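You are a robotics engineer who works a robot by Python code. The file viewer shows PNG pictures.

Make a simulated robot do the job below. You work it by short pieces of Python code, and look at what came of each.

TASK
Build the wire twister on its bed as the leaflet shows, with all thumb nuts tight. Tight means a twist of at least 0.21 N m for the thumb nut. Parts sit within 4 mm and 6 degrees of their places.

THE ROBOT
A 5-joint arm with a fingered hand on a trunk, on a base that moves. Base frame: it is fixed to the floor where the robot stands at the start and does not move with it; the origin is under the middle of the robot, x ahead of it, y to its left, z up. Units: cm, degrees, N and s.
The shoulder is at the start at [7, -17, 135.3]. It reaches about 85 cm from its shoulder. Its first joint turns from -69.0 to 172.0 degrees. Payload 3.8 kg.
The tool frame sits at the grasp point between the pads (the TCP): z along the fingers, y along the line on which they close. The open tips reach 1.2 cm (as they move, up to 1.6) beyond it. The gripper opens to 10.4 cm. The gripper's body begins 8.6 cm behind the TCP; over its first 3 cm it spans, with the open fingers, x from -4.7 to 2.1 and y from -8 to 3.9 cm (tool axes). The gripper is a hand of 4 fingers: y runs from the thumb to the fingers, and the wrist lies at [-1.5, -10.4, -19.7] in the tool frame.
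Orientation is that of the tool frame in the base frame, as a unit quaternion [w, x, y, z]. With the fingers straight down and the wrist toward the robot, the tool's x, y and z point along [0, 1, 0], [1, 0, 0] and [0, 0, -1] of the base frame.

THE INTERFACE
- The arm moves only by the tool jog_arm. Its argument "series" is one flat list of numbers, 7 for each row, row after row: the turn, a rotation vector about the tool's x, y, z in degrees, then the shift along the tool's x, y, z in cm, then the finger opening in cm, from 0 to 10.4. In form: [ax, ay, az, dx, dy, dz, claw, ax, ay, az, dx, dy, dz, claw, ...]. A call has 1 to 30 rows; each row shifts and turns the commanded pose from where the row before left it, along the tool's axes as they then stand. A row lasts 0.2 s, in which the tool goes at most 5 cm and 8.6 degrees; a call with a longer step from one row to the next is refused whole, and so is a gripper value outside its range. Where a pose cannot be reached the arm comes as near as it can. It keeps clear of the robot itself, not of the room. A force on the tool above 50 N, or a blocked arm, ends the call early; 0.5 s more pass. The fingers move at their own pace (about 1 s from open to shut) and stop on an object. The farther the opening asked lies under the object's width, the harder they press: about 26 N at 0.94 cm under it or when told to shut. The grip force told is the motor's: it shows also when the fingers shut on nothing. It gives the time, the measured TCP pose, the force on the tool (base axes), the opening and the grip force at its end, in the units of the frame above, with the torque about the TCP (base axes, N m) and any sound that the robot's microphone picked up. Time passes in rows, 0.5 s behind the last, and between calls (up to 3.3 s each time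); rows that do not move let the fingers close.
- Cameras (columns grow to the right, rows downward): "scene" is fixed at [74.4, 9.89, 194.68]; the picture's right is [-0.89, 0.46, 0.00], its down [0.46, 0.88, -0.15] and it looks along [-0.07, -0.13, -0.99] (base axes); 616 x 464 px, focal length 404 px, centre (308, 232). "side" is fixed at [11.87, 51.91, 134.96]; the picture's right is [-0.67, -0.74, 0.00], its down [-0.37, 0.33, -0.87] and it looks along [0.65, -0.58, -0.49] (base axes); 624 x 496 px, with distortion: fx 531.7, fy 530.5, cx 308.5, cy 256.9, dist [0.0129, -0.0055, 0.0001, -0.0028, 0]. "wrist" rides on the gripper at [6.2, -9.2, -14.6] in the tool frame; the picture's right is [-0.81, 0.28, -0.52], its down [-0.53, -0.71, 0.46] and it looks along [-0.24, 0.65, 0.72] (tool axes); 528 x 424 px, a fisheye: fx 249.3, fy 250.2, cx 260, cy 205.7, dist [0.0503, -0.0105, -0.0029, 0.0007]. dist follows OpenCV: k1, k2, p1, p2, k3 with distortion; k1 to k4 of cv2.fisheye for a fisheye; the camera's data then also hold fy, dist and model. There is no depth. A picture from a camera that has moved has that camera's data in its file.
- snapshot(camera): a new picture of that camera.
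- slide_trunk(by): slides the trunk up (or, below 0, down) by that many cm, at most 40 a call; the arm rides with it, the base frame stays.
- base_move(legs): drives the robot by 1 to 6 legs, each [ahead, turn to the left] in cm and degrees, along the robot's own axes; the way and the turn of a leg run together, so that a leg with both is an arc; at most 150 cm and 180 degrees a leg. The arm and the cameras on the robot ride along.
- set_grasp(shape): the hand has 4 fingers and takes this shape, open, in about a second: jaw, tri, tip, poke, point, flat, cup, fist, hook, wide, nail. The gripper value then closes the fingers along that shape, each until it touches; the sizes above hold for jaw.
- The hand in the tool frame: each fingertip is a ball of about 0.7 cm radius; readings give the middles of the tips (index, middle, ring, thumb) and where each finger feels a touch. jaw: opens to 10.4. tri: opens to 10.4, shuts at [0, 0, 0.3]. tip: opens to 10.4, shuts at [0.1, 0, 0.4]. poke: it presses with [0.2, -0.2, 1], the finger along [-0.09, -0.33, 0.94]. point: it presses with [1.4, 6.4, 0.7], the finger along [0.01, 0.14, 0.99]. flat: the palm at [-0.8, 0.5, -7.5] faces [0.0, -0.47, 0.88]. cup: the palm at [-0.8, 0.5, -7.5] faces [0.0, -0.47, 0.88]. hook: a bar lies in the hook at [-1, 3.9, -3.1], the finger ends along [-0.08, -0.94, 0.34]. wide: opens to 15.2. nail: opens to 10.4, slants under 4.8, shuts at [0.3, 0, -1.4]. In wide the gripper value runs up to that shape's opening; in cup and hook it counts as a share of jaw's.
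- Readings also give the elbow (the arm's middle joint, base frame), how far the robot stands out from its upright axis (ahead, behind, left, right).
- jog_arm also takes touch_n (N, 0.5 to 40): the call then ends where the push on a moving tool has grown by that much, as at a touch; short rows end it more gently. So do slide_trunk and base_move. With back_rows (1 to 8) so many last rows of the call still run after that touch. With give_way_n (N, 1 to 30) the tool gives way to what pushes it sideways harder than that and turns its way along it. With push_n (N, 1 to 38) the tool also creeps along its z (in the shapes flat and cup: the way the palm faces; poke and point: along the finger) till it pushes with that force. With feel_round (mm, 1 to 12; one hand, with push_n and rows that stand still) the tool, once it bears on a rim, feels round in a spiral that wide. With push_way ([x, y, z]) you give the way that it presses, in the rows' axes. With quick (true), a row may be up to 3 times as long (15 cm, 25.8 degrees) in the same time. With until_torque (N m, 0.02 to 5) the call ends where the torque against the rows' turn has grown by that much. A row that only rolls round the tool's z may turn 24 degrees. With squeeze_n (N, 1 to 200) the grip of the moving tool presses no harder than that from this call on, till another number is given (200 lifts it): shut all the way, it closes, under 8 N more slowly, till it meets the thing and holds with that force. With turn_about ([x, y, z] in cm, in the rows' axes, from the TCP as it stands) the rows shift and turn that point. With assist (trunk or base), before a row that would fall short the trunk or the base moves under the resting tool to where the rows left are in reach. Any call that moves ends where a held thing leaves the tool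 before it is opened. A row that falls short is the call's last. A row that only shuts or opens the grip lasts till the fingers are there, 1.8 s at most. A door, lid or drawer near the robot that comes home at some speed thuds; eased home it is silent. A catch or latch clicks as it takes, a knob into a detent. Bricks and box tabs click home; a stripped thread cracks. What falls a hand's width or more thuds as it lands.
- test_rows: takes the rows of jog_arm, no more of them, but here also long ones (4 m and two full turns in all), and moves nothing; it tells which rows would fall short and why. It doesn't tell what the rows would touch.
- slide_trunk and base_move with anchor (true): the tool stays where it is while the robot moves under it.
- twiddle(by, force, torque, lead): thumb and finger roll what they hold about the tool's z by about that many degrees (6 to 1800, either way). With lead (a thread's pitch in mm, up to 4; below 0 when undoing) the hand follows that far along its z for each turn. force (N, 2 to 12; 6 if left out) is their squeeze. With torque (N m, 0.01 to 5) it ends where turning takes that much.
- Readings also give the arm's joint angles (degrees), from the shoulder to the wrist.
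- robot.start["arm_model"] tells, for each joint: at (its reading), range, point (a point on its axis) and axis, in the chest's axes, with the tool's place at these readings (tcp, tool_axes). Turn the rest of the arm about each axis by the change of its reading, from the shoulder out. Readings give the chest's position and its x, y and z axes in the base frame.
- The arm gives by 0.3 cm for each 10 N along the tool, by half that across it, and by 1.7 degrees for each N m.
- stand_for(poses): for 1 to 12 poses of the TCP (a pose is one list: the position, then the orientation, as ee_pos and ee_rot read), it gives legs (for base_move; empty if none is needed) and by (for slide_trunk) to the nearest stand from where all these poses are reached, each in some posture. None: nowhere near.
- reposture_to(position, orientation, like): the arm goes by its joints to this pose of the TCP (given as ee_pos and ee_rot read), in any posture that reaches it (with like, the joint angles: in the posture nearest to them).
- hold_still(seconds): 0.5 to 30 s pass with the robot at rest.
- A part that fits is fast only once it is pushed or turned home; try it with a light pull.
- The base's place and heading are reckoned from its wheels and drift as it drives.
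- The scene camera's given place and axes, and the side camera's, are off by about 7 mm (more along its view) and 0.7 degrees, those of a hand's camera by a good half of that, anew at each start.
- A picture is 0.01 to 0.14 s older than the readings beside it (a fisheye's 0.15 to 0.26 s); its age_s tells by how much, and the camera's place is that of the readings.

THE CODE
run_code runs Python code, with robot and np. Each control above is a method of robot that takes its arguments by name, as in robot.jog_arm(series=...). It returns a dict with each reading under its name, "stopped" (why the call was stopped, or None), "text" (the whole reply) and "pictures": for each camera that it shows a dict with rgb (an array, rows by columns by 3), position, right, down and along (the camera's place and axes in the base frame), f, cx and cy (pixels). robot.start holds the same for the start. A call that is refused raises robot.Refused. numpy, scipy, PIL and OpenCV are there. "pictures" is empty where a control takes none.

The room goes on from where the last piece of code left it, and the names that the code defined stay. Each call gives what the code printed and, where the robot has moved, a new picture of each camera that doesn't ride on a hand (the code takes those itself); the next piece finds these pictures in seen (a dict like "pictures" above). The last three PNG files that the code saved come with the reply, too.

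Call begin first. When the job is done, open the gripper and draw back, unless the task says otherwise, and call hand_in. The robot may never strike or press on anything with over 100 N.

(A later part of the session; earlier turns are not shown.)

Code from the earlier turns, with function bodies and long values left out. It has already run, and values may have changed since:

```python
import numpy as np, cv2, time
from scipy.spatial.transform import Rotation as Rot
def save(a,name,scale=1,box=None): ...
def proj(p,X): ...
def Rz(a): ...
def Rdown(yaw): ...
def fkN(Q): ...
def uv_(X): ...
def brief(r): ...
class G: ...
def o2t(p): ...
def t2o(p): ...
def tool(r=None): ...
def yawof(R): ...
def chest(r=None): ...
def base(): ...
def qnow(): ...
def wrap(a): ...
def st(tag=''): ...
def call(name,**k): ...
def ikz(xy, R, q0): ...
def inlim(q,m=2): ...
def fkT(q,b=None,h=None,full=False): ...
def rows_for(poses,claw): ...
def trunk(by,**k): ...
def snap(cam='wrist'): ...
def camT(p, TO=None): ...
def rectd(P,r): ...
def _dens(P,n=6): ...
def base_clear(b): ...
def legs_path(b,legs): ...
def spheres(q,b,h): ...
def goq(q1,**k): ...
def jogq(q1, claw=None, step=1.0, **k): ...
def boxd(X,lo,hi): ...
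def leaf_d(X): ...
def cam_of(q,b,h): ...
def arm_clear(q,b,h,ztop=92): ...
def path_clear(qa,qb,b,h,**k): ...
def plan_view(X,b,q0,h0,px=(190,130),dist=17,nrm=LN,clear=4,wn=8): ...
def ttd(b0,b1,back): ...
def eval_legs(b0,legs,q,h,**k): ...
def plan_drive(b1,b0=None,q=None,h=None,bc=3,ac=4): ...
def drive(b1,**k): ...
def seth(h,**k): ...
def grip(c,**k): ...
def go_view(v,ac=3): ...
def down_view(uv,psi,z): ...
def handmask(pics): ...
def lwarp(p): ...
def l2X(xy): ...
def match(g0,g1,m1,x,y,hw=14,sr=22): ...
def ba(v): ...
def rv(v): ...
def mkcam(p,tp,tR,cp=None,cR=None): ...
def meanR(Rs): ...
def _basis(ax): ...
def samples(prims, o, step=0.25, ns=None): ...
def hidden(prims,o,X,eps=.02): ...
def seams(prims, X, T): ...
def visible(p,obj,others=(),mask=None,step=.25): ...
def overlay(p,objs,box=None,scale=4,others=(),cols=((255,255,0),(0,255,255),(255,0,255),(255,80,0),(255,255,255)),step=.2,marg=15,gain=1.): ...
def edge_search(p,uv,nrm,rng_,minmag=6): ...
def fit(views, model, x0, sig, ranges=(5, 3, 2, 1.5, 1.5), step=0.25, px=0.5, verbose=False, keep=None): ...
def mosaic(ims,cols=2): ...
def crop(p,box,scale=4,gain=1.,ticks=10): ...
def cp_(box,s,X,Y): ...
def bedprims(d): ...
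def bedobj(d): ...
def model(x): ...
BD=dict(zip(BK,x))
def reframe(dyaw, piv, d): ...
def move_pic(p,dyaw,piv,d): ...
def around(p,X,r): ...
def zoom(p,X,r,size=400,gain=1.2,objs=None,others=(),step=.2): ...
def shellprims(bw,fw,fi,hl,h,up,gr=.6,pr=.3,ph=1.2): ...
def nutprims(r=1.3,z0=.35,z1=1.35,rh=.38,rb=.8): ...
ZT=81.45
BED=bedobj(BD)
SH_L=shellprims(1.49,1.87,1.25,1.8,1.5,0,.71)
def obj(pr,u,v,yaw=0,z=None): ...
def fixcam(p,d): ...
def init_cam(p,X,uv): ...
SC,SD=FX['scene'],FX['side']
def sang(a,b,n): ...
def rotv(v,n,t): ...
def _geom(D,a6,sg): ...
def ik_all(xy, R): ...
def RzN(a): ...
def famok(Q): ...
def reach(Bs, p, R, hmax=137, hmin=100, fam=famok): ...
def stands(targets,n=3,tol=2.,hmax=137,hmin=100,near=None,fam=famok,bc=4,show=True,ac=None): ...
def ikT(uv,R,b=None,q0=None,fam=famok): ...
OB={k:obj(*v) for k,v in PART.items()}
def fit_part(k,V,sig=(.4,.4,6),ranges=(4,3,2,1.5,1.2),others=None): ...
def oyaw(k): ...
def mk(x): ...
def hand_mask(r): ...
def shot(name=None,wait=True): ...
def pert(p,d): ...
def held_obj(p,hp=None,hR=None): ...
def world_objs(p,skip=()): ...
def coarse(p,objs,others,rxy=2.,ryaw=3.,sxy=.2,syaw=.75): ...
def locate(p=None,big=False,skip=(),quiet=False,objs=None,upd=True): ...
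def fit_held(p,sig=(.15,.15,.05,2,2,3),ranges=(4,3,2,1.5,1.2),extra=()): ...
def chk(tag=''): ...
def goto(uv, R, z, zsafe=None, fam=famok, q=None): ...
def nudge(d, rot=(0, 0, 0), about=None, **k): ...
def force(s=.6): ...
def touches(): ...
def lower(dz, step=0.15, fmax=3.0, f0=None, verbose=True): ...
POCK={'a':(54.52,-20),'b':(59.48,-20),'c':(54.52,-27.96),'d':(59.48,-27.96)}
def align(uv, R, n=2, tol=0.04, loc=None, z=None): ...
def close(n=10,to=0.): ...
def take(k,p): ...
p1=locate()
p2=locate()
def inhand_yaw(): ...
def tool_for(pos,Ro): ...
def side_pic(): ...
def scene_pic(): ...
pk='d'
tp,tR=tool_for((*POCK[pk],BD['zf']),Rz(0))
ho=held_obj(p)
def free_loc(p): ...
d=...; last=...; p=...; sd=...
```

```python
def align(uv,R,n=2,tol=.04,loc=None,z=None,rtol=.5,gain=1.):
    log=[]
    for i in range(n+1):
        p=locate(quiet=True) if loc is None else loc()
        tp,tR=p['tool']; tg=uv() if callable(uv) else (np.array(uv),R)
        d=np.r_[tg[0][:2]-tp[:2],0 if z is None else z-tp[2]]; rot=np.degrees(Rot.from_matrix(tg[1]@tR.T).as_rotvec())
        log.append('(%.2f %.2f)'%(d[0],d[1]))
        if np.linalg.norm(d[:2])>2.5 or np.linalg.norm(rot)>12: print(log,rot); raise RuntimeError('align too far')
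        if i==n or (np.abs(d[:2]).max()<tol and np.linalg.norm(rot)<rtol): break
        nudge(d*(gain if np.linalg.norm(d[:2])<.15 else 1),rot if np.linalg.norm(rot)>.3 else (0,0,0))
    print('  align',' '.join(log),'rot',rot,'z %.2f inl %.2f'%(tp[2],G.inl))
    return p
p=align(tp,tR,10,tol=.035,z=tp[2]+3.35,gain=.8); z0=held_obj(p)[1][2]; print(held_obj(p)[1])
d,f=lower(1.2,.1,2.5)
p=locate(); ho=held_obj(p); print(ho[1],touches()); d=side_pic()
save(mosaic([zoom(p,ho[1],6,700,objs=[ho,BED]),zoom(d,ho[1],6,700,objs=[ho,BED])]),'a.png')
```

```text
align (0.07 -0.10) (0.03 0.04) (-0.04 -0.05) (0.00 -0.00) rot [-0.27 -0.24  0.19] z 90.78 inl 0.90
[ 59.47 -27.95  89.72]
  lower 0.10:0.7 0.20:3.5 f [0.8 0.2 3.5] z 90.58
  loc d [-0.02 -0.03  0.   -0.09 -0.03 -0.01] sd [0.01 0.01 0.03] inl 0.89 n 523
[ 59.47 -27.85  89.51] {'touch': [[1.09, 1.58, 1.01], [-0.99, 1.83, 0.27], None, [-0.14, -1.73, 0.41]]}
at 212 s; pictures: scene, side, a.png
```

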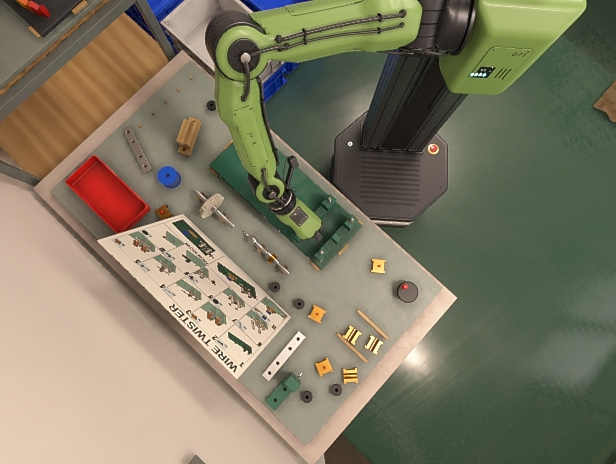

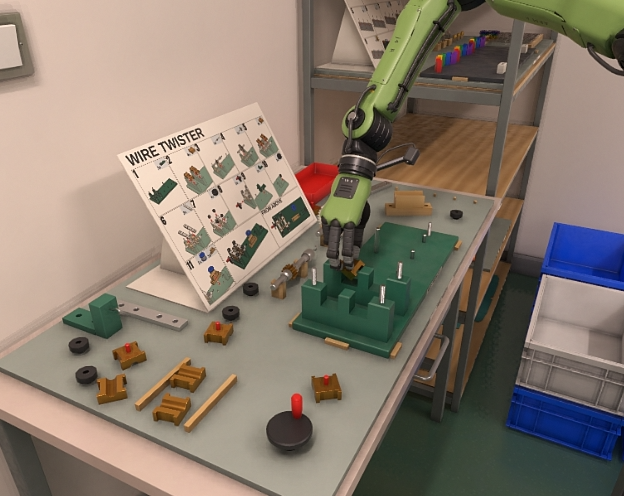

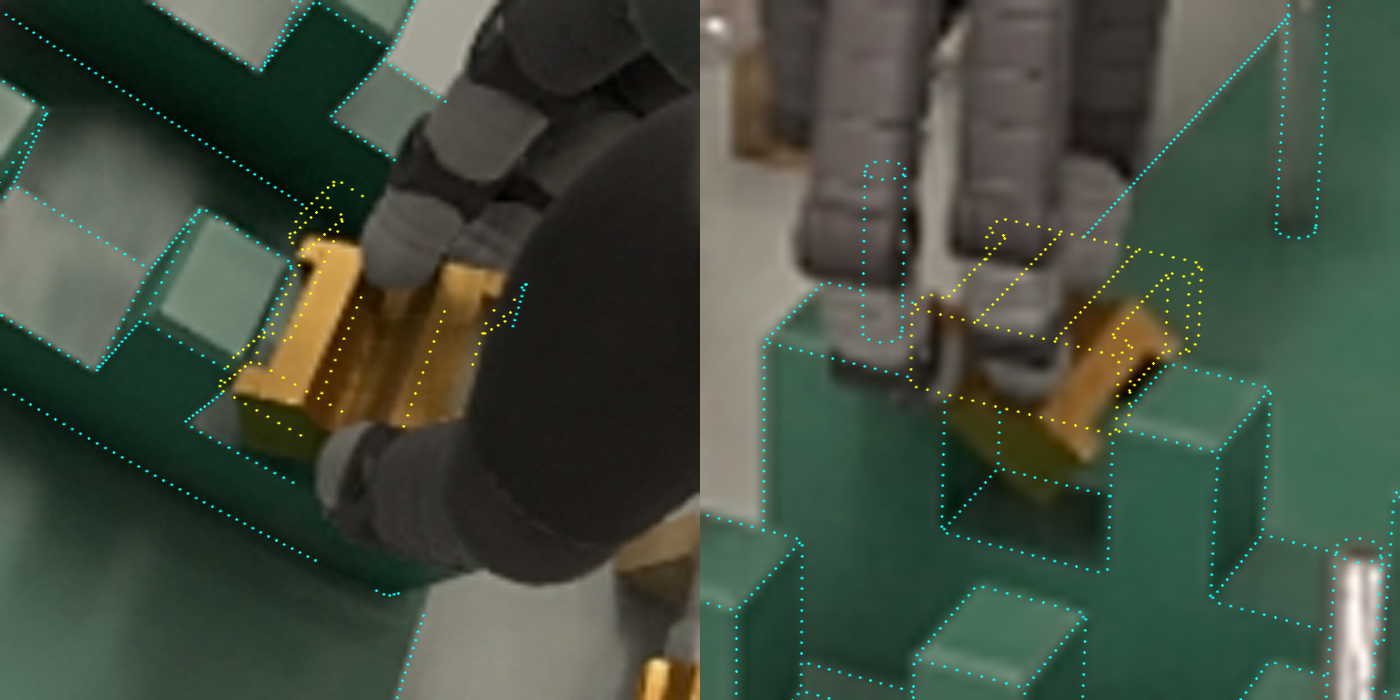

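```python
st(); print(G.r['fingertips'])
for nme,k,t in G.log[-14:]:
    ls=[l for l in t.split('\n') if l.startswith(('touch','finger_gap','mean force'))]; print(nme,k if nme!='jog_arm' else '',ls)
p=G.last; d=side_pic()
save(mosaic([zoom(p,ho[1],4,750,gain=1.5),zoom(d,ho[1],4,750,gain=1.5)]),'a.png')
print([ (i,[l for l in t.split('\n') if l.startswith(('touch','finger_gap'))]) for i,(nme,k,t) in enumerate(G.log) if i>len(G.log)-110 and i%12==0])
```

```text
p [ 60.08 -27.63  90.58] yaw 90.7 tilt [-0.6  0.4] base [  6.1 -26.8  39.4] h 127.2 q [-51 113 105  17  72] F [3.1 0.5 4. ] M [-0.05 -0.   -0.04] gap 2.95 grip 10.4 {'mean force': [2.22, 1.05, 3.73], 'touch': [[1.09, 1.58, 1.01], [-0.99, 1.83, 0.27], None, [-0.14, -1.73, 0.41]]}
[[0.8, 1.52, 0.21], [-0.82, 2.2, 0.38], [-2.53, -0.45, -6.6], [0.04, -2.39, 0.27]]
slide_trunk {'by': -0.55162308205729} ['finger_gap: 3.21', 'touch: [[0.84, 1.52, 0.46], [-0.89, 1.68, 0.26], -, [0.02, -2.03, 0.23]]']
hold_still {'seconds': 0.5} ['mean force: [0.2, 0.42, -1.51]', 'finger_gap: 3.21', 'touch: [[0.92, 1.59, 0.5], [-0.88, 1.64, 0.3], -, [0.03, -1.98, 0.36]]']
jog_arm  ['finger_gap: 3.04', 'touch: [-, [-0.77, 1.87, 0.27], -, [0.05, -1.82, 0.35]]']
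slide_trunk {'by': -0.21384541799827161} ['finger_gap: 3.0', 'touch: [-, [-0.89, 1.8, 0.28], -, [-0.01, -1.75, 0.38]]']
hold_still {'seconds': 0.5} ['mean force: [0.39, 0.15, -1.09]', 'finger_gap: 3.0', 'touch: [-, [-0.81, 1.78, 0.41], -, [-0.01, -1.77, 0.29]]']
jog_arm  ['finger_gap: 3.0', 'touch: [-, [-0.81, 1.74, 0.29], -, [-0.18, -1.77, 0.31]]']
slide_trunk {'by': -0.03011354666747934} ['finger_gap: 3.0', 'touch: [-, [-0.9, 1.83, 0.25], -, [-0.11, -1.81, 0.31]]']
hold_still {'seconds': 0.5} ['mean force: [1.5, 0.91, -0.26]', 'finger_gap: 2.94', 'touch: [-, [-0.96, 1.67, 0.27], -, [-0.12, -1.77, 0.3]]']
hold_still {'seconds': 1.0} ['mean force: [1.53, 1.1, -0.25]', 'finger_gap: 2.94', 'touch: [-, [-0.93, 1.71, 0.32], -, [-0.07, -1.93, 0.28]]']
slide_trunk {'by': -0.1} ['finger_gap: 2.94', 'touch: [[1.07, 1.53, 1.05], [-0.88, 1.64, 0.27], -, [-0.12, -1.78, 0.24]]']
hold_still {'seconds': 0.5} ['mean force: [1.99, 0.6, 0.45]', 'finger_gap: 2.94', 'touch: [[1.15, 1.5, 1.11], [-0.91, 1.72, 0.28], -, [-0.02, -1.82, 0.31]]']
slide_trunk {'by': -0.1} ['finger_gap: 2.95', 'touch: [[1.05, 1.51, 1.05], [-0.85, 1.82, 0.31], -, [-0.03, -1.88, 0.43]]']
hold_still {'seconds': 0.5} ['mean force: [2.18, 1.57, 3.25]', 'finger_gap: 2.95', 'touch: [[1.11, 1.47, 0.93], [-0.86, 1.78, 0.33], -, [-0.17, -1.72, 0.45]]']
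hold_still {'seconds': 0.5} ['mean force: [2.22, 1.05, 3.73]', 'finger_gap: 2.95', 'touch: [[1.09, 1.58, 1.01], [-0.99, 1.83, 0.27], -, [-0.14, -1.73, 0.41]]']
[(132, ['finger_gap: 5.2']), (144, ['finger_gap: 3.2', 'touch: [[0.91, 1.65, 0.37], [-0.98, 1.56, 0.27], -, [0.0, -1.97, 0.23]]']), (156, ['finger_gap: 3.2', 'touch: [[0.91, 1.62, 0.37], [-0.85, 1.62, 0.31], -, [0.0, -1.93, 0.28]]']), (168, ['finger_gap: 3.2', 'touch: [[0.84, 1.64, 0.46], [-0.85, 1.65, 0.35], -, [0.03, -2.01, 0.27]]']), (180, ['finger_gap: 3.2', 'touch: [[0.93, 1.64, 0.41], [-0.87, 1.56, 0.23], -, [0.05, -1.96, 0.27]]']), (192, ['finger_gap: 3.18', 'touch: [[0.86, 1.64, 0.34], [-0.81, 1.57, 0.27], -, [0.01, -2.03, 0.25]]']), (204, ['finger_gap: 3.2', 'touch: [[0.86, 1.6, 0.46], [-0.91, 1.54, 0.34], -, [0.01, -1.97, 0.33]]']), (216, ['finger_gap: 3.21', 'touch: [[0.9, 1.66, 0.23], [-0.86, 1.59, 0.26], -, [-0.01, -2.04, 0.28]]']), (228, ['finger_gap: 3.21', 'touch: [[0.92, 1.59, 0.5], [-0.88, 1.64, 0.3], -, [0.03, -1.98, 0.36]]']), (240, ['finger_gap: 2.95', 'touch: [[1.09, 1.58, 1.01], [-0.99, 1.83, 0.27], -, [-0.14, -1.73, 0.41]]'])]
at 212 s; pictures: a.png
```

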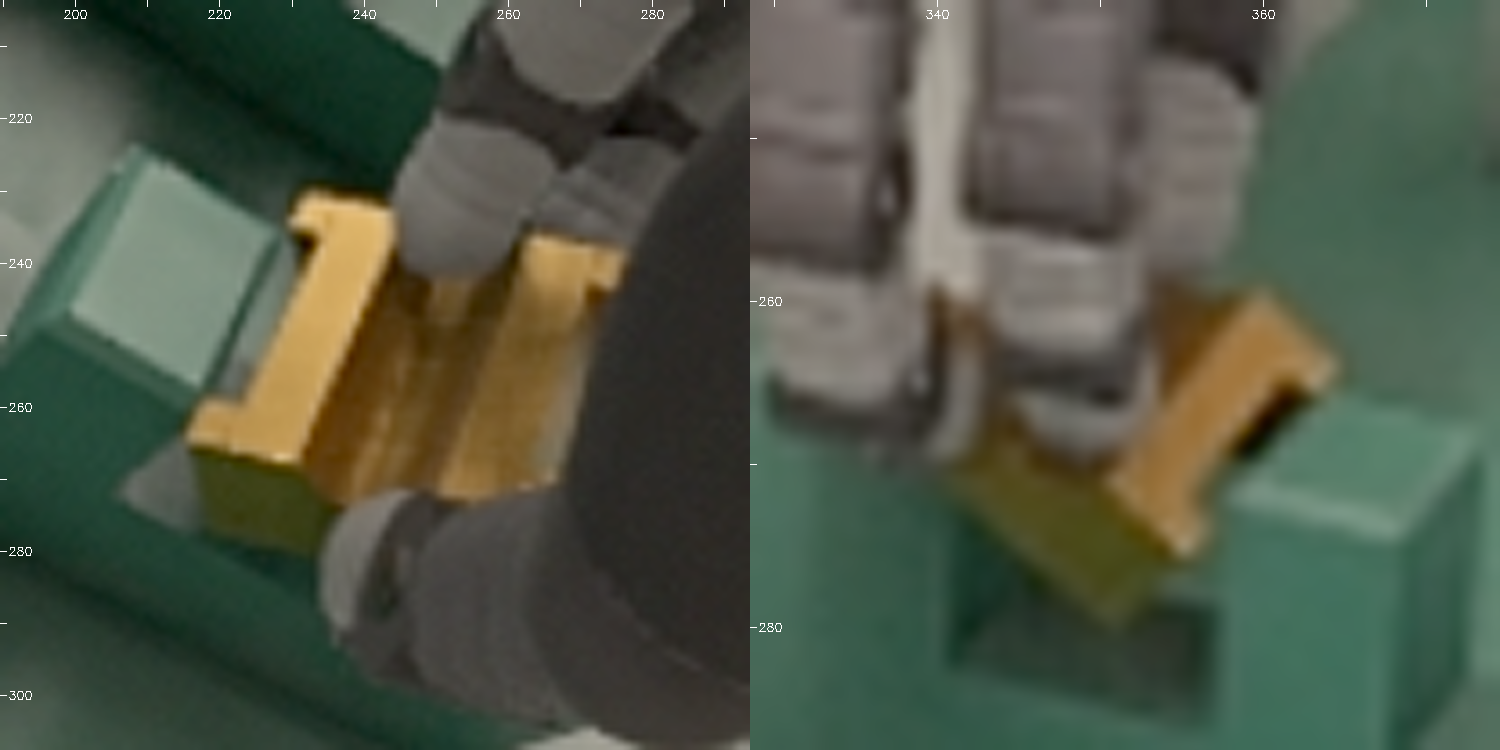

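```python
trunk(6); st('up')
R=Rdown(62.8); tgt=np.array([70.4,-18.5,0])-R@[.2,0,0]
goto(tgt,R,96); trunk(84.2-tool()[0][2]); st()
d,f=lower(1.6,.15,1.2); st(); p=shot()
save(mosaic([zoom(p,tool()[0],4,500,gain=1.3),zoom(side_pic(),tool()[0],4,500,gain=1.3)]),'a.png')
```

```text
up p [ 59.83 -27.71  96.5 ] yaw 90.7 tilt [-0.6  0.4] base [  6.3 -26.6  39.4] h 133.2 q [-51 113 105  17  72] F [ 0.1  0.3 -0.9] M [-0.02 -0.    0.01] gap 2.91 grip 10.2 {'touch': [None, [-0.87, 1.69, 0.28], None, [-0.03, -1.81, 0.31]]}
 p [ 70.75 -18.59  84.28] yaw 62.6 tilt [ 0.2 -0.3] base [  6.3 -26.6  39.4] h 107.4 q [-42 135  98  11 118] F [-0.3  0.2 -0.8] M [ 0.01 -0.   -0.02] gap 2.75 grip 9.8 {'touch': [None, [-0.99, 1.68, 0.46], None, [-0.18, -1.76, 0.39]]}
  lower 0.15:2.9 f [ 0.  -0.   2.9] z 84.26
 p [ 70.76 -18.62  84.26] yaw 62.8 tilt [ 0.2 -0.1] base [  6.1 -26.6  39.4] h 107.1 q [-41 135  98  11 118] F [ 0.1 -0.4  3.5] M [ 0.05 -0.02  0.  ] gap 2.83 grip 9.7 {'mean force': [0.25, 0.07, 2.3], 'touch': [[1.0, 1.49, 1.0], [-0.9, 1.66, 0.34], None, [-0.1, -1.89, 0.29]]}
at 222 s; pictures: scene, side, a.png
```

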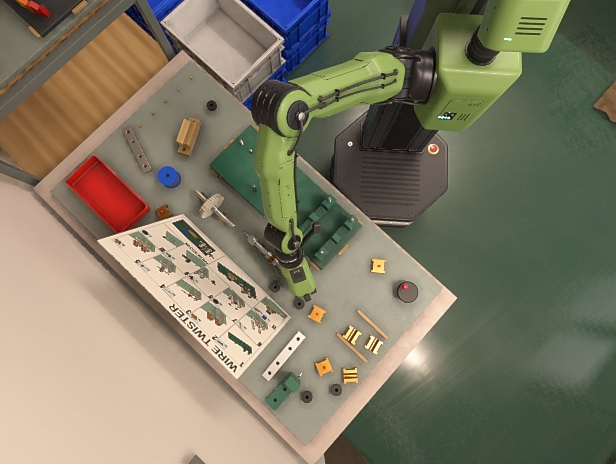

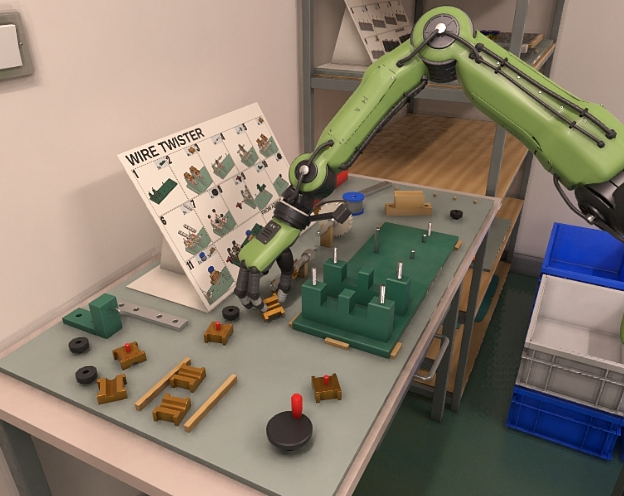

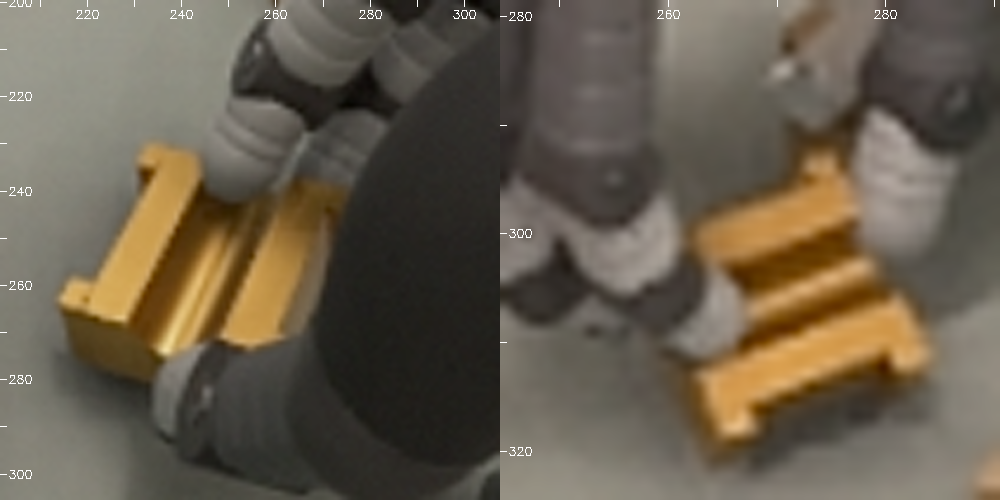

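```python
d=side_pic(); p=locate(p); tp,tR=p['tool']; best=[]
for roll in (25,32,39,46,53):
    Ro=Rz(-27.2)@rv([0,-roll,0]); pos0=tp+tR@[-.3,-.1,0]; pos0=pos0-Ro@[.9,0,.9]*1; pos0[2]=ZT+1.87*np.sin(np.radians(roll))
    mk=lambda x:(SH_L,pos0+x[:3],rv(x[3:])@Ro)
    x,sd,inl,n=fit([p,d],lambda x:[(c,[mk(x)],[]) for c in (p,d)],np.zeros(6),[.5,.5,.2,5,5,5],ranges=(6,5,4,3,2,1.5),step=.15); o=mk(x); best.append((n,o)); print(roll,np.degrees(np.arccos(o[2][2,2])).round(1),o[1],round(inl,2),round(n))
o=max(best,key=lambda b:b[0])[1]
save(mosaic([zoom(p,o[1],4,500,objs=[o]),zoom(d,o[1],4,500,objs=[o])]),'a.png')
```

```text
loc d [-0.05  0.02  0.01 -0.01 -0.02  0.04] sd [0.   0.   0.02] inl 0.92 n 882
25 24.4 [ 70.94 -18.69  81.85] 0.78 138
32 24.9 [ 70.93 -18.7   81.88] 0.78 136
39 37.5 [ 70.95 -18.88  82.59] 0.86 130
46 37.9 [ 70.94 -18.89  82.62] 0.88 132
53 38.2 [ 70.94 -18.89  82.64] 0.88 132
at 222 s; pictures: a.png
```

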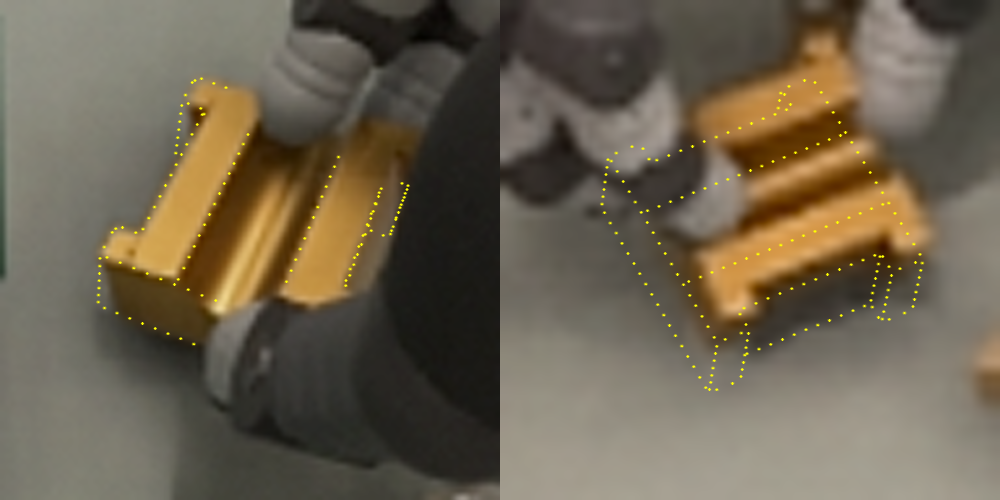

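```python
call('jog_arm',series=[0,0,0,0,0,0,0],squeeze_n=2); print(G.r['grip_force'],touches())
d,f=lower(1.0,.2,4.); print(G.r['finger_gap'],touches())
grip(3.9); grip(5.2); G.held=None; st()
trunk(87-tool()[0][2]); p=locate(skip=['L1']); d=side_pic()
OB['L1']=obj(SH_L,70.8,-18.7,-27.2)
print(fit_part('L1',[p,d],ranges=(6,5,4,3,2,1.5,1.2)),OB['L1'][1],oyaw('L1')); o=OB['L1']
save(mosaic([zoom(p,o[1],4,500,objs=[o]),zoom(d,o[1],4,500,objs=[o])]),'a.png')
```

```text
2.4 {'touch': [[0.98, 1.71, 1.11], [-0.83, 1.73, 0.47], None, [-0.05, -1.88, 0.35]]}
  lower 0.20:-0.6 0.40:-0.4 0.60:-1.1 0.80:-1.5 1.00:-1.0 f [-0.1  0.1 -1. ] z 83.02
3.08 {'touch': [[0.98, 1.63, 0.61], [-0.8, 1.55, 0.44], None, [0.0, -2.0, 0.47]]}
 p [ 70.58 -18.56  83.03] yaw 62.6 tilt [ 0.2 -0.3] base [  6.1 -26.7  39.4] h 106.3 q [-42 135  98  11 118] F [ 0.5  0.5 -0.3] M [-0.03 -0.01  0.04] gap 5.1 grip 0.0 {'mean force': [0.0, 0.23, 0.07]}
  loc d [-0.02  0.07  0.05  0.   -0.03  0.05] sd [0.   0.   0.02] inl 0.92 n 889
(array([-0.37,  0.15, -1.47]), array([0.02, 0.02, 0.81]), 0.8539743777400647, 94.15125076378797) [ 70.43 -18.55  81.45] -28.67236733438217
at 233 s; pictures: scene, side, a.png
```

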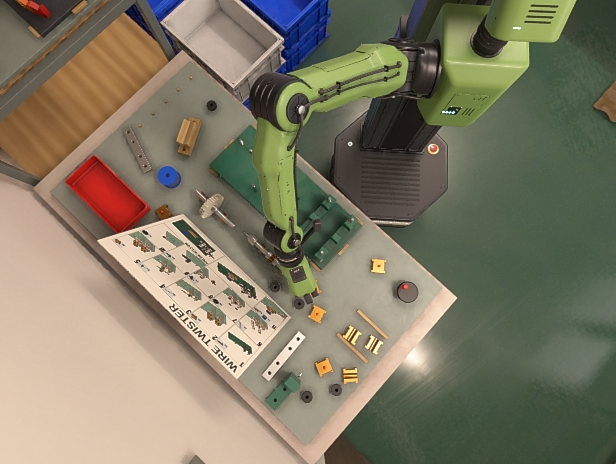

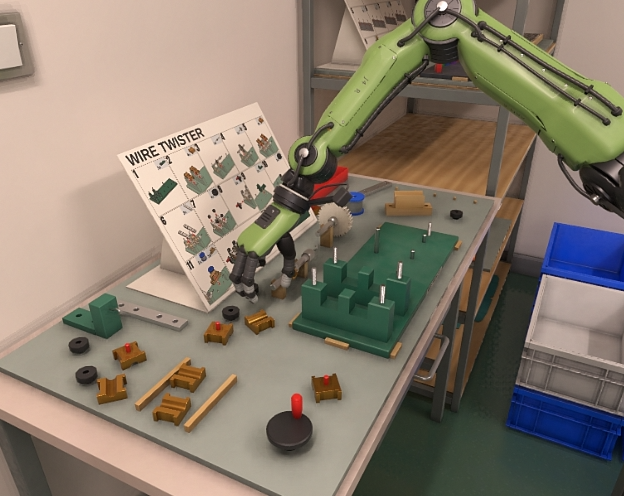

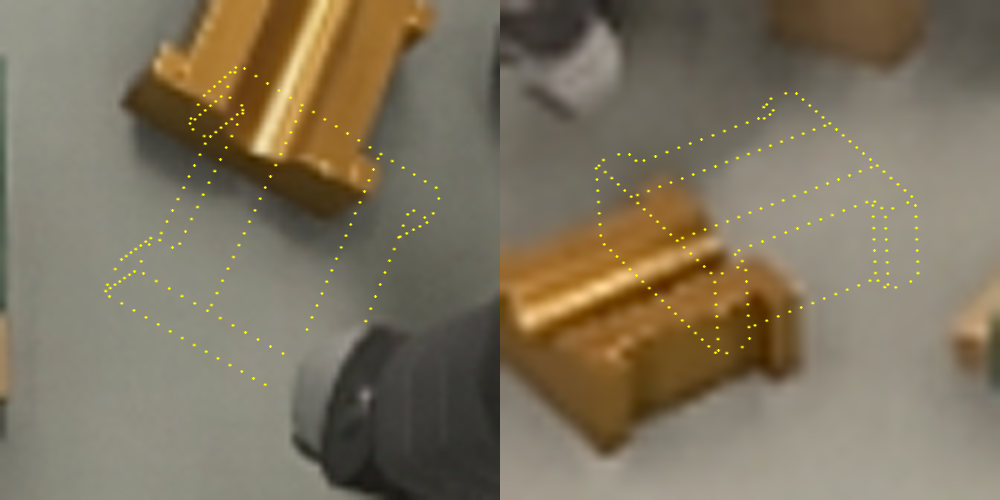

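```python
for nme,k,t in G.log[-10:]:
    ls=[l for l in t.split('\n') if l.startswith(('time','touch','finger_gap','fingertips','mean force','sound','grip'))]; print(nme,k,ls)
def find_part(k,V,r=4,ryaw=20):
    # coarse search on the mat, then the fine fit
    pr,pos,R=OB[k]; best=(-1,None); data=[]
    for p in V:
        im=cv2.GaussianBlur((255*(p['rgb'].astype(np.float32)/255)**.7).astype(np.float32),(0,0),1.); gx=cv2.Sobel(im,-1,1,0)/8; gy=cv2.Sobel(im,-1,0,1)/8
        if p.get('mask') is not None: gx[p['mask']>0]=0; gy[p['mask']>0]=0
        data.append(((gx*gx).sum(2),(gx*gy).sum(2),(gy*gy).sum(2)))
    g=np.arange(-r,r+.01,.15); D=np.array([(x,y,0) for x in g for y in g])
    for yw in (np.arange(-ryaw,ryaw+.1,4.) if ryaw else [0]):
        ob=(pr,pos,Rz(yw)@R); s=0
        for p,(a,b,c) in zip(V,data):
            X,T,K,N,ok,uv=visible(dict(p,mask=None),ob,step=.35); Xw=X[ok]@ob[2].T+pos; t=proj(p,Xw+.02*T[ok]@ob[2].T)-uv[ok]; t/=np.linalg.norm(t,axis=1)[:,None]+1e-9; Nn=np.c_[t[:,1],-t[:,0]]
            uv=proj(p,(Xw[None]+D[:,None]).reshape(-1,3)).reshape(len(D),-1,2); i=np.clip(uv[...,1].round().astype(int),0,a.shape[0]-1); j=np.clip(uv[...,0].round().astype(int),0,a.shape[1]-1)
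            e=a[i,j]*Nn[:,0]**2+2*b[i,j]*Nn[:,0]*Nn[:,1]+c[i,j]*Nn[:,1]**2; s=s+(np.minimum(np.sqrt(np.maximum(e,0)),14)*(e/(a[i,j]+c[i,j]+1e-6))**2).mean(1)
        m=s.argmax()
        if s[m]>best[0]: best=(s[m],(pr,pos+D[m],ob[2]))
    OB[k]=best[1]; x,sd,inl,n=fit_part(k,V,sig=(.3,.3,4 if ryaw else .01),ranges=(3,2,1.5,1.2)); print('  found',k,OB[k][1],'yaw %.1f inl %.2f n %d'%(oyaw(k),inl,n))
find_part('L1',[p,d]); o=OB['L1']
save(mosaic([zoom(p,o[1],4,500,objs=[o]),zoom(d,o[1],4,500,objs=[o])]),'a.png')
```

```text
slide_trunk {'by': -0.2} ['time_s: 226.1', 'finger_gap: 3.08', 'grip_force: 2.2', 'fingertips: [[0.76, 2.15, 0.44], [-0.72, 2.08, 0.38], [-2.53, -0.62, -6.0], [0.16, -2.58, 0.37]]', 'touch: [[1.15, 1.69, 0.53], [-0.8, 1.55, 0.45], -, [-0.01, -2.02, 0.27]]']
hold_still {'seconds': 0.5} ['time_s: 226.6', 'mean force: [0.09, -0.26, -0.34]', 'finger_gap: 3.08', 'grip_force: 1.7', 'fingertips: [[0.76, 2.15, 0.44], [-0.72, 2.08, 0.38], [-2.53, -0.62, -6.0], [0.16, -2.58, 0.37]]', 'touch: [[1.11, 1.76, 0.61], [-0.82, 1.49, 0.43], -, [0.0, -2.01, 0.34]]']
slide_trunk {'by': -0.2} ['time_s: 227.3', 'finger_gap: 3.08', 'grip_force: 1.4', 'fingertips: [[0.76, 2.15, 0.44], [-0.72, 2.08, 0.38], [-2.53, -0.62, -6.0], [0.15, -2.62, 0.39]]', 'touch: [[0.98, 1.76, 0.64], [-0.79, 1.47, 0.36], -, [0.01, -1.98, 0.35]]']
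hold_still {'seconds': 0.5} ['time_s: 227.8', 'mean force: [0.11, -0.16, -0.68]', 'finger_gap: 3.08', 'grip_force: 1.8', 'fingertips: [[0.76, 2.15, 0.44], [-0.72, 2.08, 0.38], [-2.53, -0.62, -6.0], [0.15, -2.62, 0.39]]', 'touch: [[1.01, 1.76, 0.57], [-0.75, 1.42, 0.36], -, [0.07, -2.03, 0.45]]']
slide_trunk {'by': -0.19999999999999996} ['time_s: 228.6', 'finger_gap: 3.08', 'grip_force: 2.4', 'fingertips: [[0.76, 2.15, 0.44], [-0.72, 2.08, 0.38], [-2.53, -0.62, -6.0], [0.04, -2.77, 0.4]]', 'touch: [[0.95, 1.6, 0.61], [-0.74, 1.49, 0.41], -, [0.07, -2.04, 0.48]]']
hold_still {'seconds': 0.5} ['time_s: 229.1', 'mean force: [0.03, -0.04, -0.24]', 'finger_gap: 3.08', 'grip_force: 2.0', 'fingertips: [[0.76, 2.15, 0.44], [-0.72, 2.08, 0.38], [-2.53, -0.62, -6.0], [0.04, -2.77, 0.4]]', 'touch: [[0.98, 1.63, 0.61], [-0.8, 1.55, 0.44], -, [0.0, -2.0, 0.47]]']
jog_arm {'series': [0, 0, 0, 0, 0, 0, 3.9]} ['time_s: 230.4', 'mean force: [-0.2, -0.18, -0.22]', 'finger_gap: 3.97', 'grip_force: 0.2', 'fingertips: [[0.82, 2.57, 0.42], [-0.77, 2.73, 0.37], [-2.52, -0.74, -5.64], [0.0, -2.73, 0.27]]']
jog_arm {'series': [0, 0, 0, 0, 0, 0, 5.2]} ['time_s: 231.2', 'mean force: [0.0, 0.23, 0.07]', 'finger_gap: 5.1', 'grip_force: 0.0', 'fingertips: [[0.91, 3.31, 0.38], [-0.86, 3.33, 0.39], [-2.52, -0.74, -5.64], [0.01, -3.39, 0.34]]']
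slide_trunk {'by': 3.969999999999999} ['time_s: 232.3', 'finger_gap: 5.08', 'grip_force: 0.0', 'fingertips: [[0.91, 3.31, 0.38], [-0.86, 3.33, 0.39], [-2.52, -0.74, -5.64], [0.01, -3.39, 0.34]]']
hold_still {'seconds': 0.5} ['time_s: 232.9', 'mean force: [0.06, -0.01, 0.19]', 'finger_gap: 5.08', 'grip_force: 0.1', 'fingertips: [[0.91, 3.31, 0.38], [-0.86, 3.33, 0.39], [-2.52, -0.74, -5.64], [0.01, -3.39, 0.34]]']
  found L1 [ 70.75 -15.57  81.45] yaw -26.5 inl 0.89 n 166
at 233 s; pictures: a.png
```

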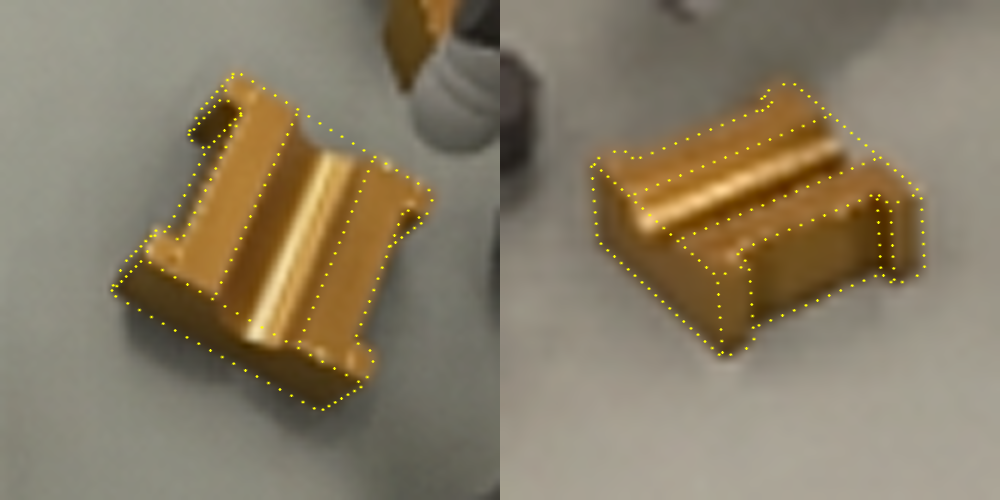

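```python
k='L1'; psi=oyaw(k)+90; R=Rdown(psi)@rv([-3.5,0,0]); print((R@[0,-2.5,0])[2]); tgt=OB[k][1]+[0,0,1]-R@[-.03,-.05,0]
print(ikT(tgt,R))
goto(tgt,R,87,zsafe=87); p=align(tgt,R,4,tol=.06)
trunk(ZT+1.5-p['tool'][0][2]); d,f=lower(.7,.08,1.5); print(touches()); p=locate(quiet=True)
close(10); take(k,p); p1=locate(quiet=True); fit_held(p1,(.15,.15,.02,.05,.05,3)); print(G.hp,inhand_yaw())
def shiftpx(pa,pb,X,r=1.6):
    # image shift of the patch round X between two wrist pictures
    out=[]
    for x in np.atleast_2d(X):
        u,v=proj(pa,x)[0].round().astype(int); hw=7; T=pa['rgb'][v-hw:v+hw+1,u-hw:u+hw+1]; I=pb['rgb'][v-hw-5:v+hw+6,u-hw-5:u+hw+6]
        C=cv2.matchTemplate(I,T,cv2.TM_CCOEFF_NORMED); j,i=np.unravel_index(C.argmax(),C.shape); i=min(max(i,1),9); j=min(max(j,1),9)
        out.append((i-5+.5*(C[j,i-1]-C[j,i+1])/(C[j,i-1]-2*C[j,i]+C[j,i+1]),j-5+.5*(C[j-1,i]-C[j+1,i])/(C[j-1,i]-2*C[j,i]+C[j+1,i])))
    return np.array(out).round(2).tolist()
ho=held_obj(p1); KP=np.array([[1.5,1.4,1.4],[1.5,-1.5,1.2],[-1.5,1.4,1.4],[-1.5,-1.5,1.2]])@ho[2].T+ho[1]; KP=KP[np.argsort(proj(p1,KP)[:,0])[:2]]
trunk(.7); ps=[]
for w in (.5,10,10,10):
    call('hold_still',seconds=w); pb=shot(wait=False); ps.append(pb); print(G.r['time_s'],shiftpx(p1,pb,KP),G.r['finger_gap'],G.r['touch'],G.r['mean force'])
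save(mosaic([zoom(c,held_obj(c)[1],4,450,objs=[held_obj(c)]) for c in (p1,ps[0],ps[-1])],3),'a.png')
```

```text
-0.15262134883714218
[-33.81 138.73  98.18  15.5  122.46]
  align (-0.08 0.13) (-0.04 0.08) (-0.00 -0.06) rot [ 0.06 -0.14  0.05] z 87.15 inl 0.92
  lower 0.08:-0.3 0.16:0.4 0.24:0.1 0.32:0.5 0.40:0.9 0.48:3.4 f [-0.7 -0.4  3.4] z 82.62
{'touch': [None, [-1.31, 4.45, 0.13], None, [0.39, -3.8, 1.14]]}
  closed gap 3.14 grip 10.2 F [-0.7 -1.5  3. ] {'touch': [[0.99, 1.39, 0.26], [-0.85, 1.43, 0.28], None, [0.07, -2.37, 0.5]]} [[0.84, 1.97, 0.42], [-0.87, 1.86, 0.4], [-2.49, -0.56, -6.48], [0.04, -2.68, 0.31]]
  held d [-0.02 -0.25 -0.   -0.    0.   -0.53] sd [0.01 0.02 0.02 0.05 0.05 0.39] inl 0.84 n 81
[-0.09 -0.44  1.17] [ 3.34 -0.12 -0.53]
253.0 [[0.01, -0.05], [0.01, -0.06]] 3.11 [[0.89, 1.47, 0.28], [-0.73, 1.42, 0.43], None, [-0.02, -2.18, 0.35]] [-0.29, -0.23, -1.29]
263.0 [[0.85, -0.26], [0.14, 0.62]] 3.05 [[0.82, 1.38, 0.39], [-0.89, 1.39, 0.34], None, [-0.1, -2.26, 0.36]] [-0.05, -0.04, -1.32]
273.0 [[0.8, -0.15], [0.15, 0.73]] 2.95 [[0.92, 1.47, 0.37], [-0.94, 1.42, 0.28], None, [-0.13, -2.23, 0.28]] [0.0, -0.02, -1.28]
283.0 [[0.05, 0.41], [-0.04, 0.15]] 2.95 [[0.79, 1.41, 0.38], [-0.72, 1.4, 0.28], None, [-0.02, -2.16, 0.23]] [0.02, -0.03, -1.35]
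at 283 s; pictures: scene, side, a.png
```

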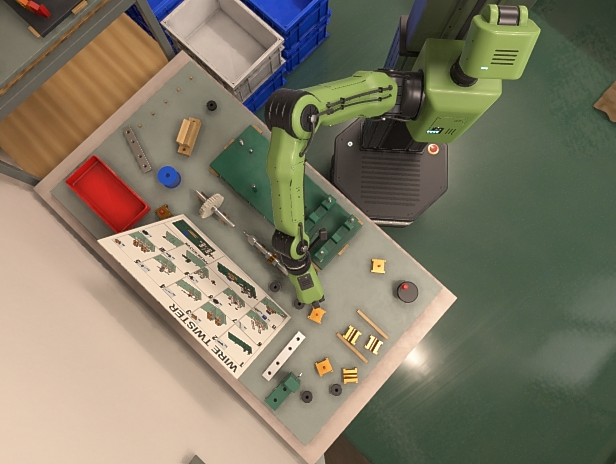

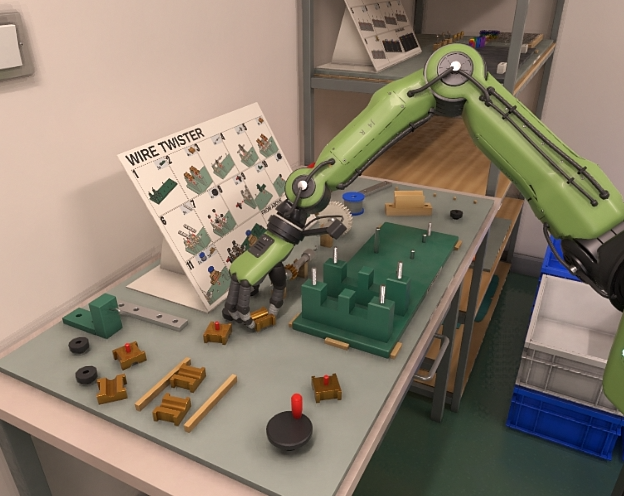

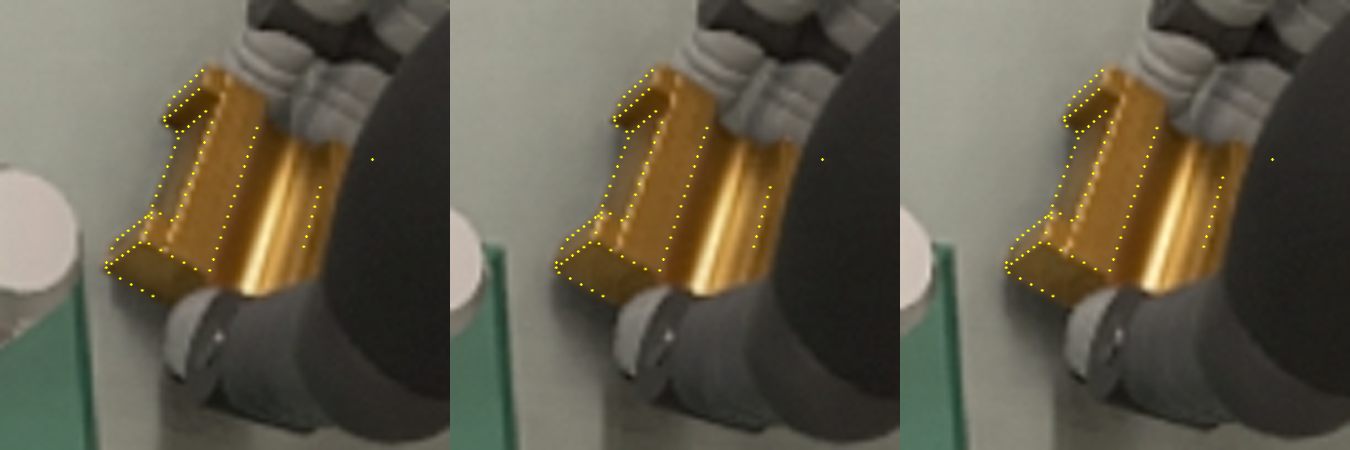

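```python
G.ref=ps[-1]; pb=locate(ps[-1],quiet=True); fit_held(pb,(.06,.06,.04,.7,.7,1.5),ranges=(2,1.5,1.2)); print(G.hp,inhand_yaw())
def key_pts(p):
    ho=held_obj(p); K=np.array([[1.5,1.4,1.4],[1.5,-1.5,1.2],[-1.5,1.4,1.4],[-1.5,-1.5,1.2]])@ho[2].T+ho[1]; return K[np.argsort(proj(p,K)[:,0])[:2]]
def moved(p): return shiftpx(G.ref,p,key_pts(G.ref))
G.ref=pb
pk='d'; tp,tR=tool_for((*POCK[pk],BD['zf']),Rz(0)); print(tp,yawof(tR))
trunk(96-tool()[0][2]); goto(tp,tR,95.5); p=align(tp,tR,1,tol=.15)
trunk(tp[2]+3.4-p['tool'][0][2]); p=align(tp,tR,8,tol=.035,z=tp[2]+3.35,gain=.8); print(moved(p),G.r['touch'],G.r['finger_gap'])
ho=held_obj(p); d=side_pic()
save(mosaic([zoom(p,ho[1],4,600,objs=[ho,BED]),zoom(d,ho[1],4,600,objs=[ho,BED])]),'a.png')
```

```text
held d [-0.01 -0.02 -0.02 -0.12  0.25 -0.01] sd [0.02 0.03 0.04 0.49 0.52 0.38] inl 0.87 n 83
[-0.09 -0.47  1.16] [ 3.22  0.12 -0.55]
[ 59.39 -27.56  87.5 ] 89.45398732990373
  align (0.07 -0.36) (0.03 0.12) rot [-0.07  0.01  0.23] z 95.45 inl 0.92
  align (-0.02 0.03) rot [-0.1  -0.07  0.2 ] z 90.91 inl 0.91
[[0.54, 0.35], [0.13, 1.35]] [[0.89, 1.41, 0.41], [-0.8, 1.46, 0.4], None, [0.04, -2.22, 0.35]] 2.82
at 294 s; pictures: scene, side, a.png
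```

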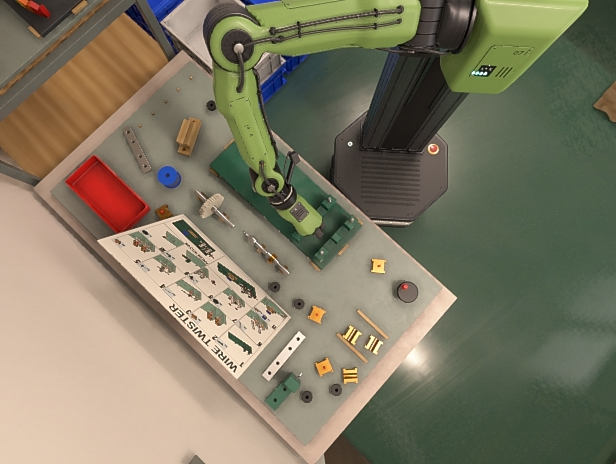

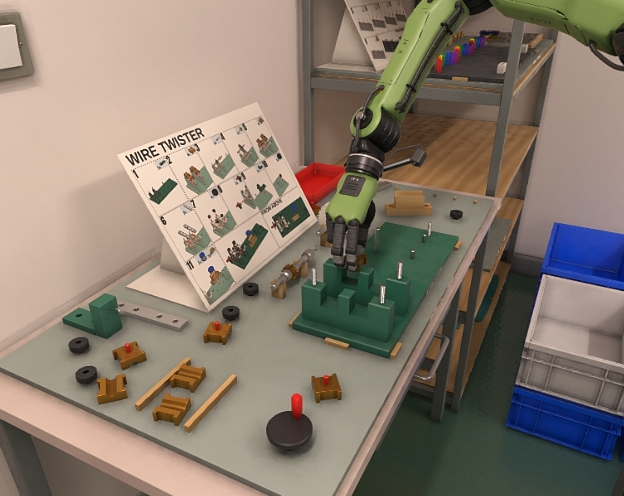

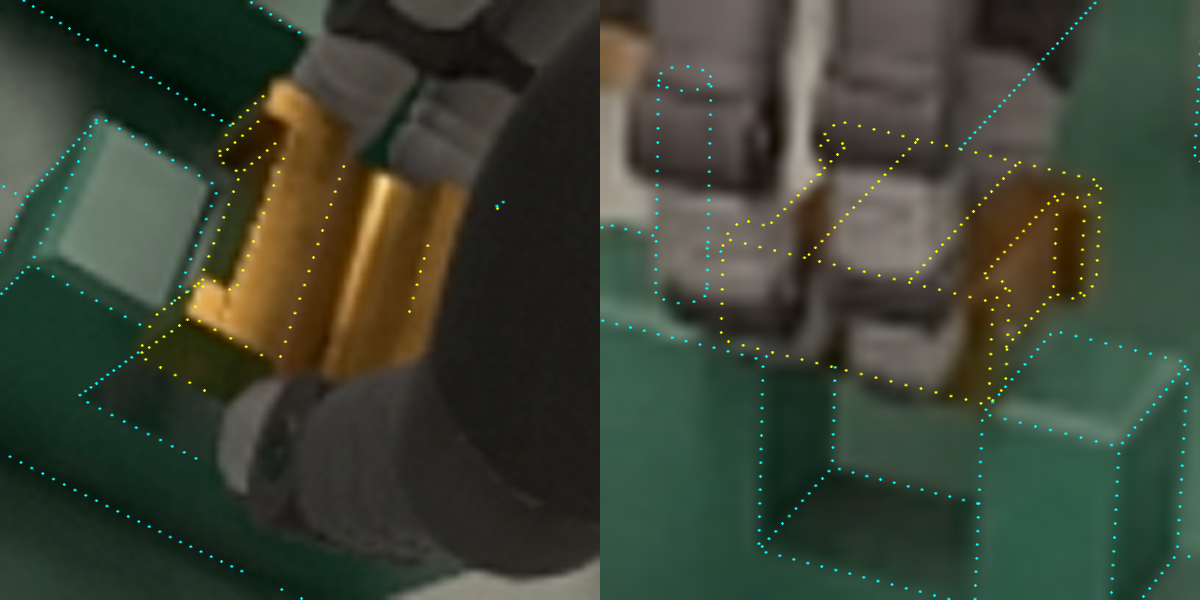

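```python
f0=np.array([0,0,-1.3])
d,f=lower(1.2,.15,3.,f0=f0); print(G.r['touch'],G.r['finger_gap'])
if f[2]<3: d,f=lower(2.5,.3,3.,f0=f0); print(G.r['touch'],G.r['finger_gap'])
p=locate(); ho=held_obj(p); print(ho[1],moved(p)); d=side_pic()
save(mosaic([zoom(p,ho[1],4,600,objs=[ho,BED]),zoom(d,ho[1],4,600,objs=[ho,BED])]),'a.png')
```

```text
lower 0.30:-0.2 0.45:0.6 0.60:-0.1 0.75:-0.2 0.90:-0.0 1.05:0.6 1.20:0.2 f [0.1 1.4 0.2] z 89.81
[[0.99, 1.41, 0.39], [-0.86, 1.5, 0.4], None, [0.0, -2.11, 0.28]] 2.85
  lower 0.30:0.9 0.60:0.2 0.90:0.0 1.20:0.5 1.50:5.6 f [-2.2  0.7  5.6] z 88.28
[[0.89, 1.42, 0.38], [-0.89, 1.44, 0.43], [-3.08, -0.01, -3.85], [-0.06, -2.26, 0.26]] 2.86
  loc d [ 0.02 -0.04  0.04 -0.11  0.03 -0.01] sd [0.   0.01 0.03] inl 0.91 n 492
[ 59.46 -27.92  87.2 ] [[3.66, 2.05], [15.83, -3.39]]
at 309 s; pictures: scene, side, a.png
```

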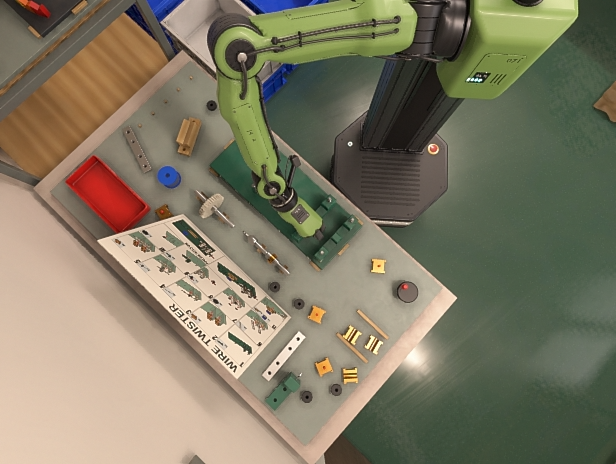

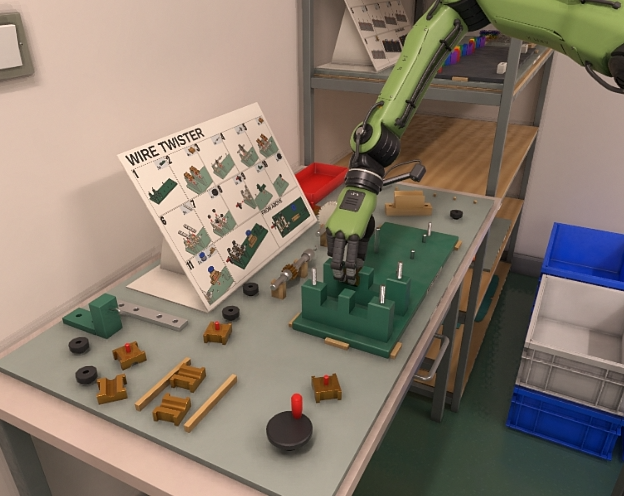

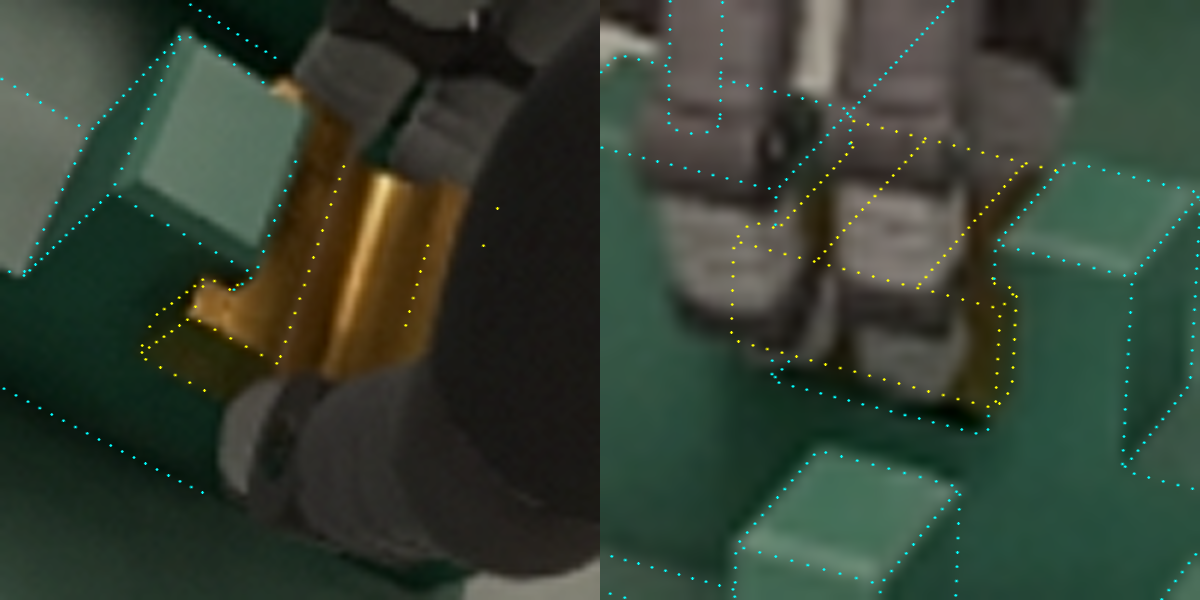

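```python
trunk(.12); call('jog_arm',series=[0,0,0,0,0,0,0],squeeze_n=1); call('hold_still',seconds=1); print(touches(),G.r['mean force'])
grip(4.0); print(touches(),G.r['mean force']); grip(4.8); G.held=None
trunk(6.5); st()
OB['L1']=obj(SH_L,*POCK['d'],0,BD['zf'])
p=locate(skip=['L1']); d=side_pic()
def fit6(k,V,sig=(.1,.1,.3,2,2,2),ranges=(3,2,1.5,1.2),upd=False):
    pr,pos,R=OB[k]; oth=[o for n,o in OB.items() if n!=k and n!=G.held and np.linalg.norm(o[1][:2]-pos[:2])<(60 if n=='bed' else 12)]
    mk=lambda x:(pr,pos+x[:3],rv(x[3:])@R)
    x,sd,inl,n=fit(V,lambda x:[(p,[mk(x)],oth) for p in V],np.zeros(6),sig,ranges,step=.15); print('  fit6',k,x,'sd',sd,'inl %.2f n %d'%(inl,n))
    if upd: OB[k]=mk(x)
    return x
fit6('L1',[p,d]); o=OB['L1']
save(mosaic([zoom(p,o[1],4,600,objs=[o],others=[BED],gain=1.5),zoom(d,o[1],4,600,objs=[o],others=[BED],gain=1.5)]),'a.png')
```

```text
{'touch': [[0.97, 1.35, 0.46], [-0.76, 1.4, 0.42], [-3.1, -0.08, -3.69], [-0.01, -2.36, 0.47]]} [-4.14, -1.38, 6.31]
{'touch': [None, None, [-3.2, -0.49, -3.61], [0.59, -2.51, 0.69]]} [-1.98, -1.1, 2.38]
 p [ 59.42 -27.51  94.96] yaw 89.5 tilt [1.7 3.3] base [  6.3 -26.9  39.5] h 131.7 q [-50 109 108  13  69] F [0.8 0.2 0.5] M [ 0.01 -0.01  0.  ] gap 4.79 grip 0.2 
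  loc d [ 0.    0.05  0.04 -0.15 -0.02  0.  ] sd [0.01 0.01 0.03] inl 0.91 n 600
  fit6 L1 [ 0.05  0.11 -0.03  0.01 -0.45 -0.6 ] sd [0.04 0.04 0.08 0.88 1.13 0.47] inl 0.84 n 82
at 316 s; pictures: scene, side, a.png
```

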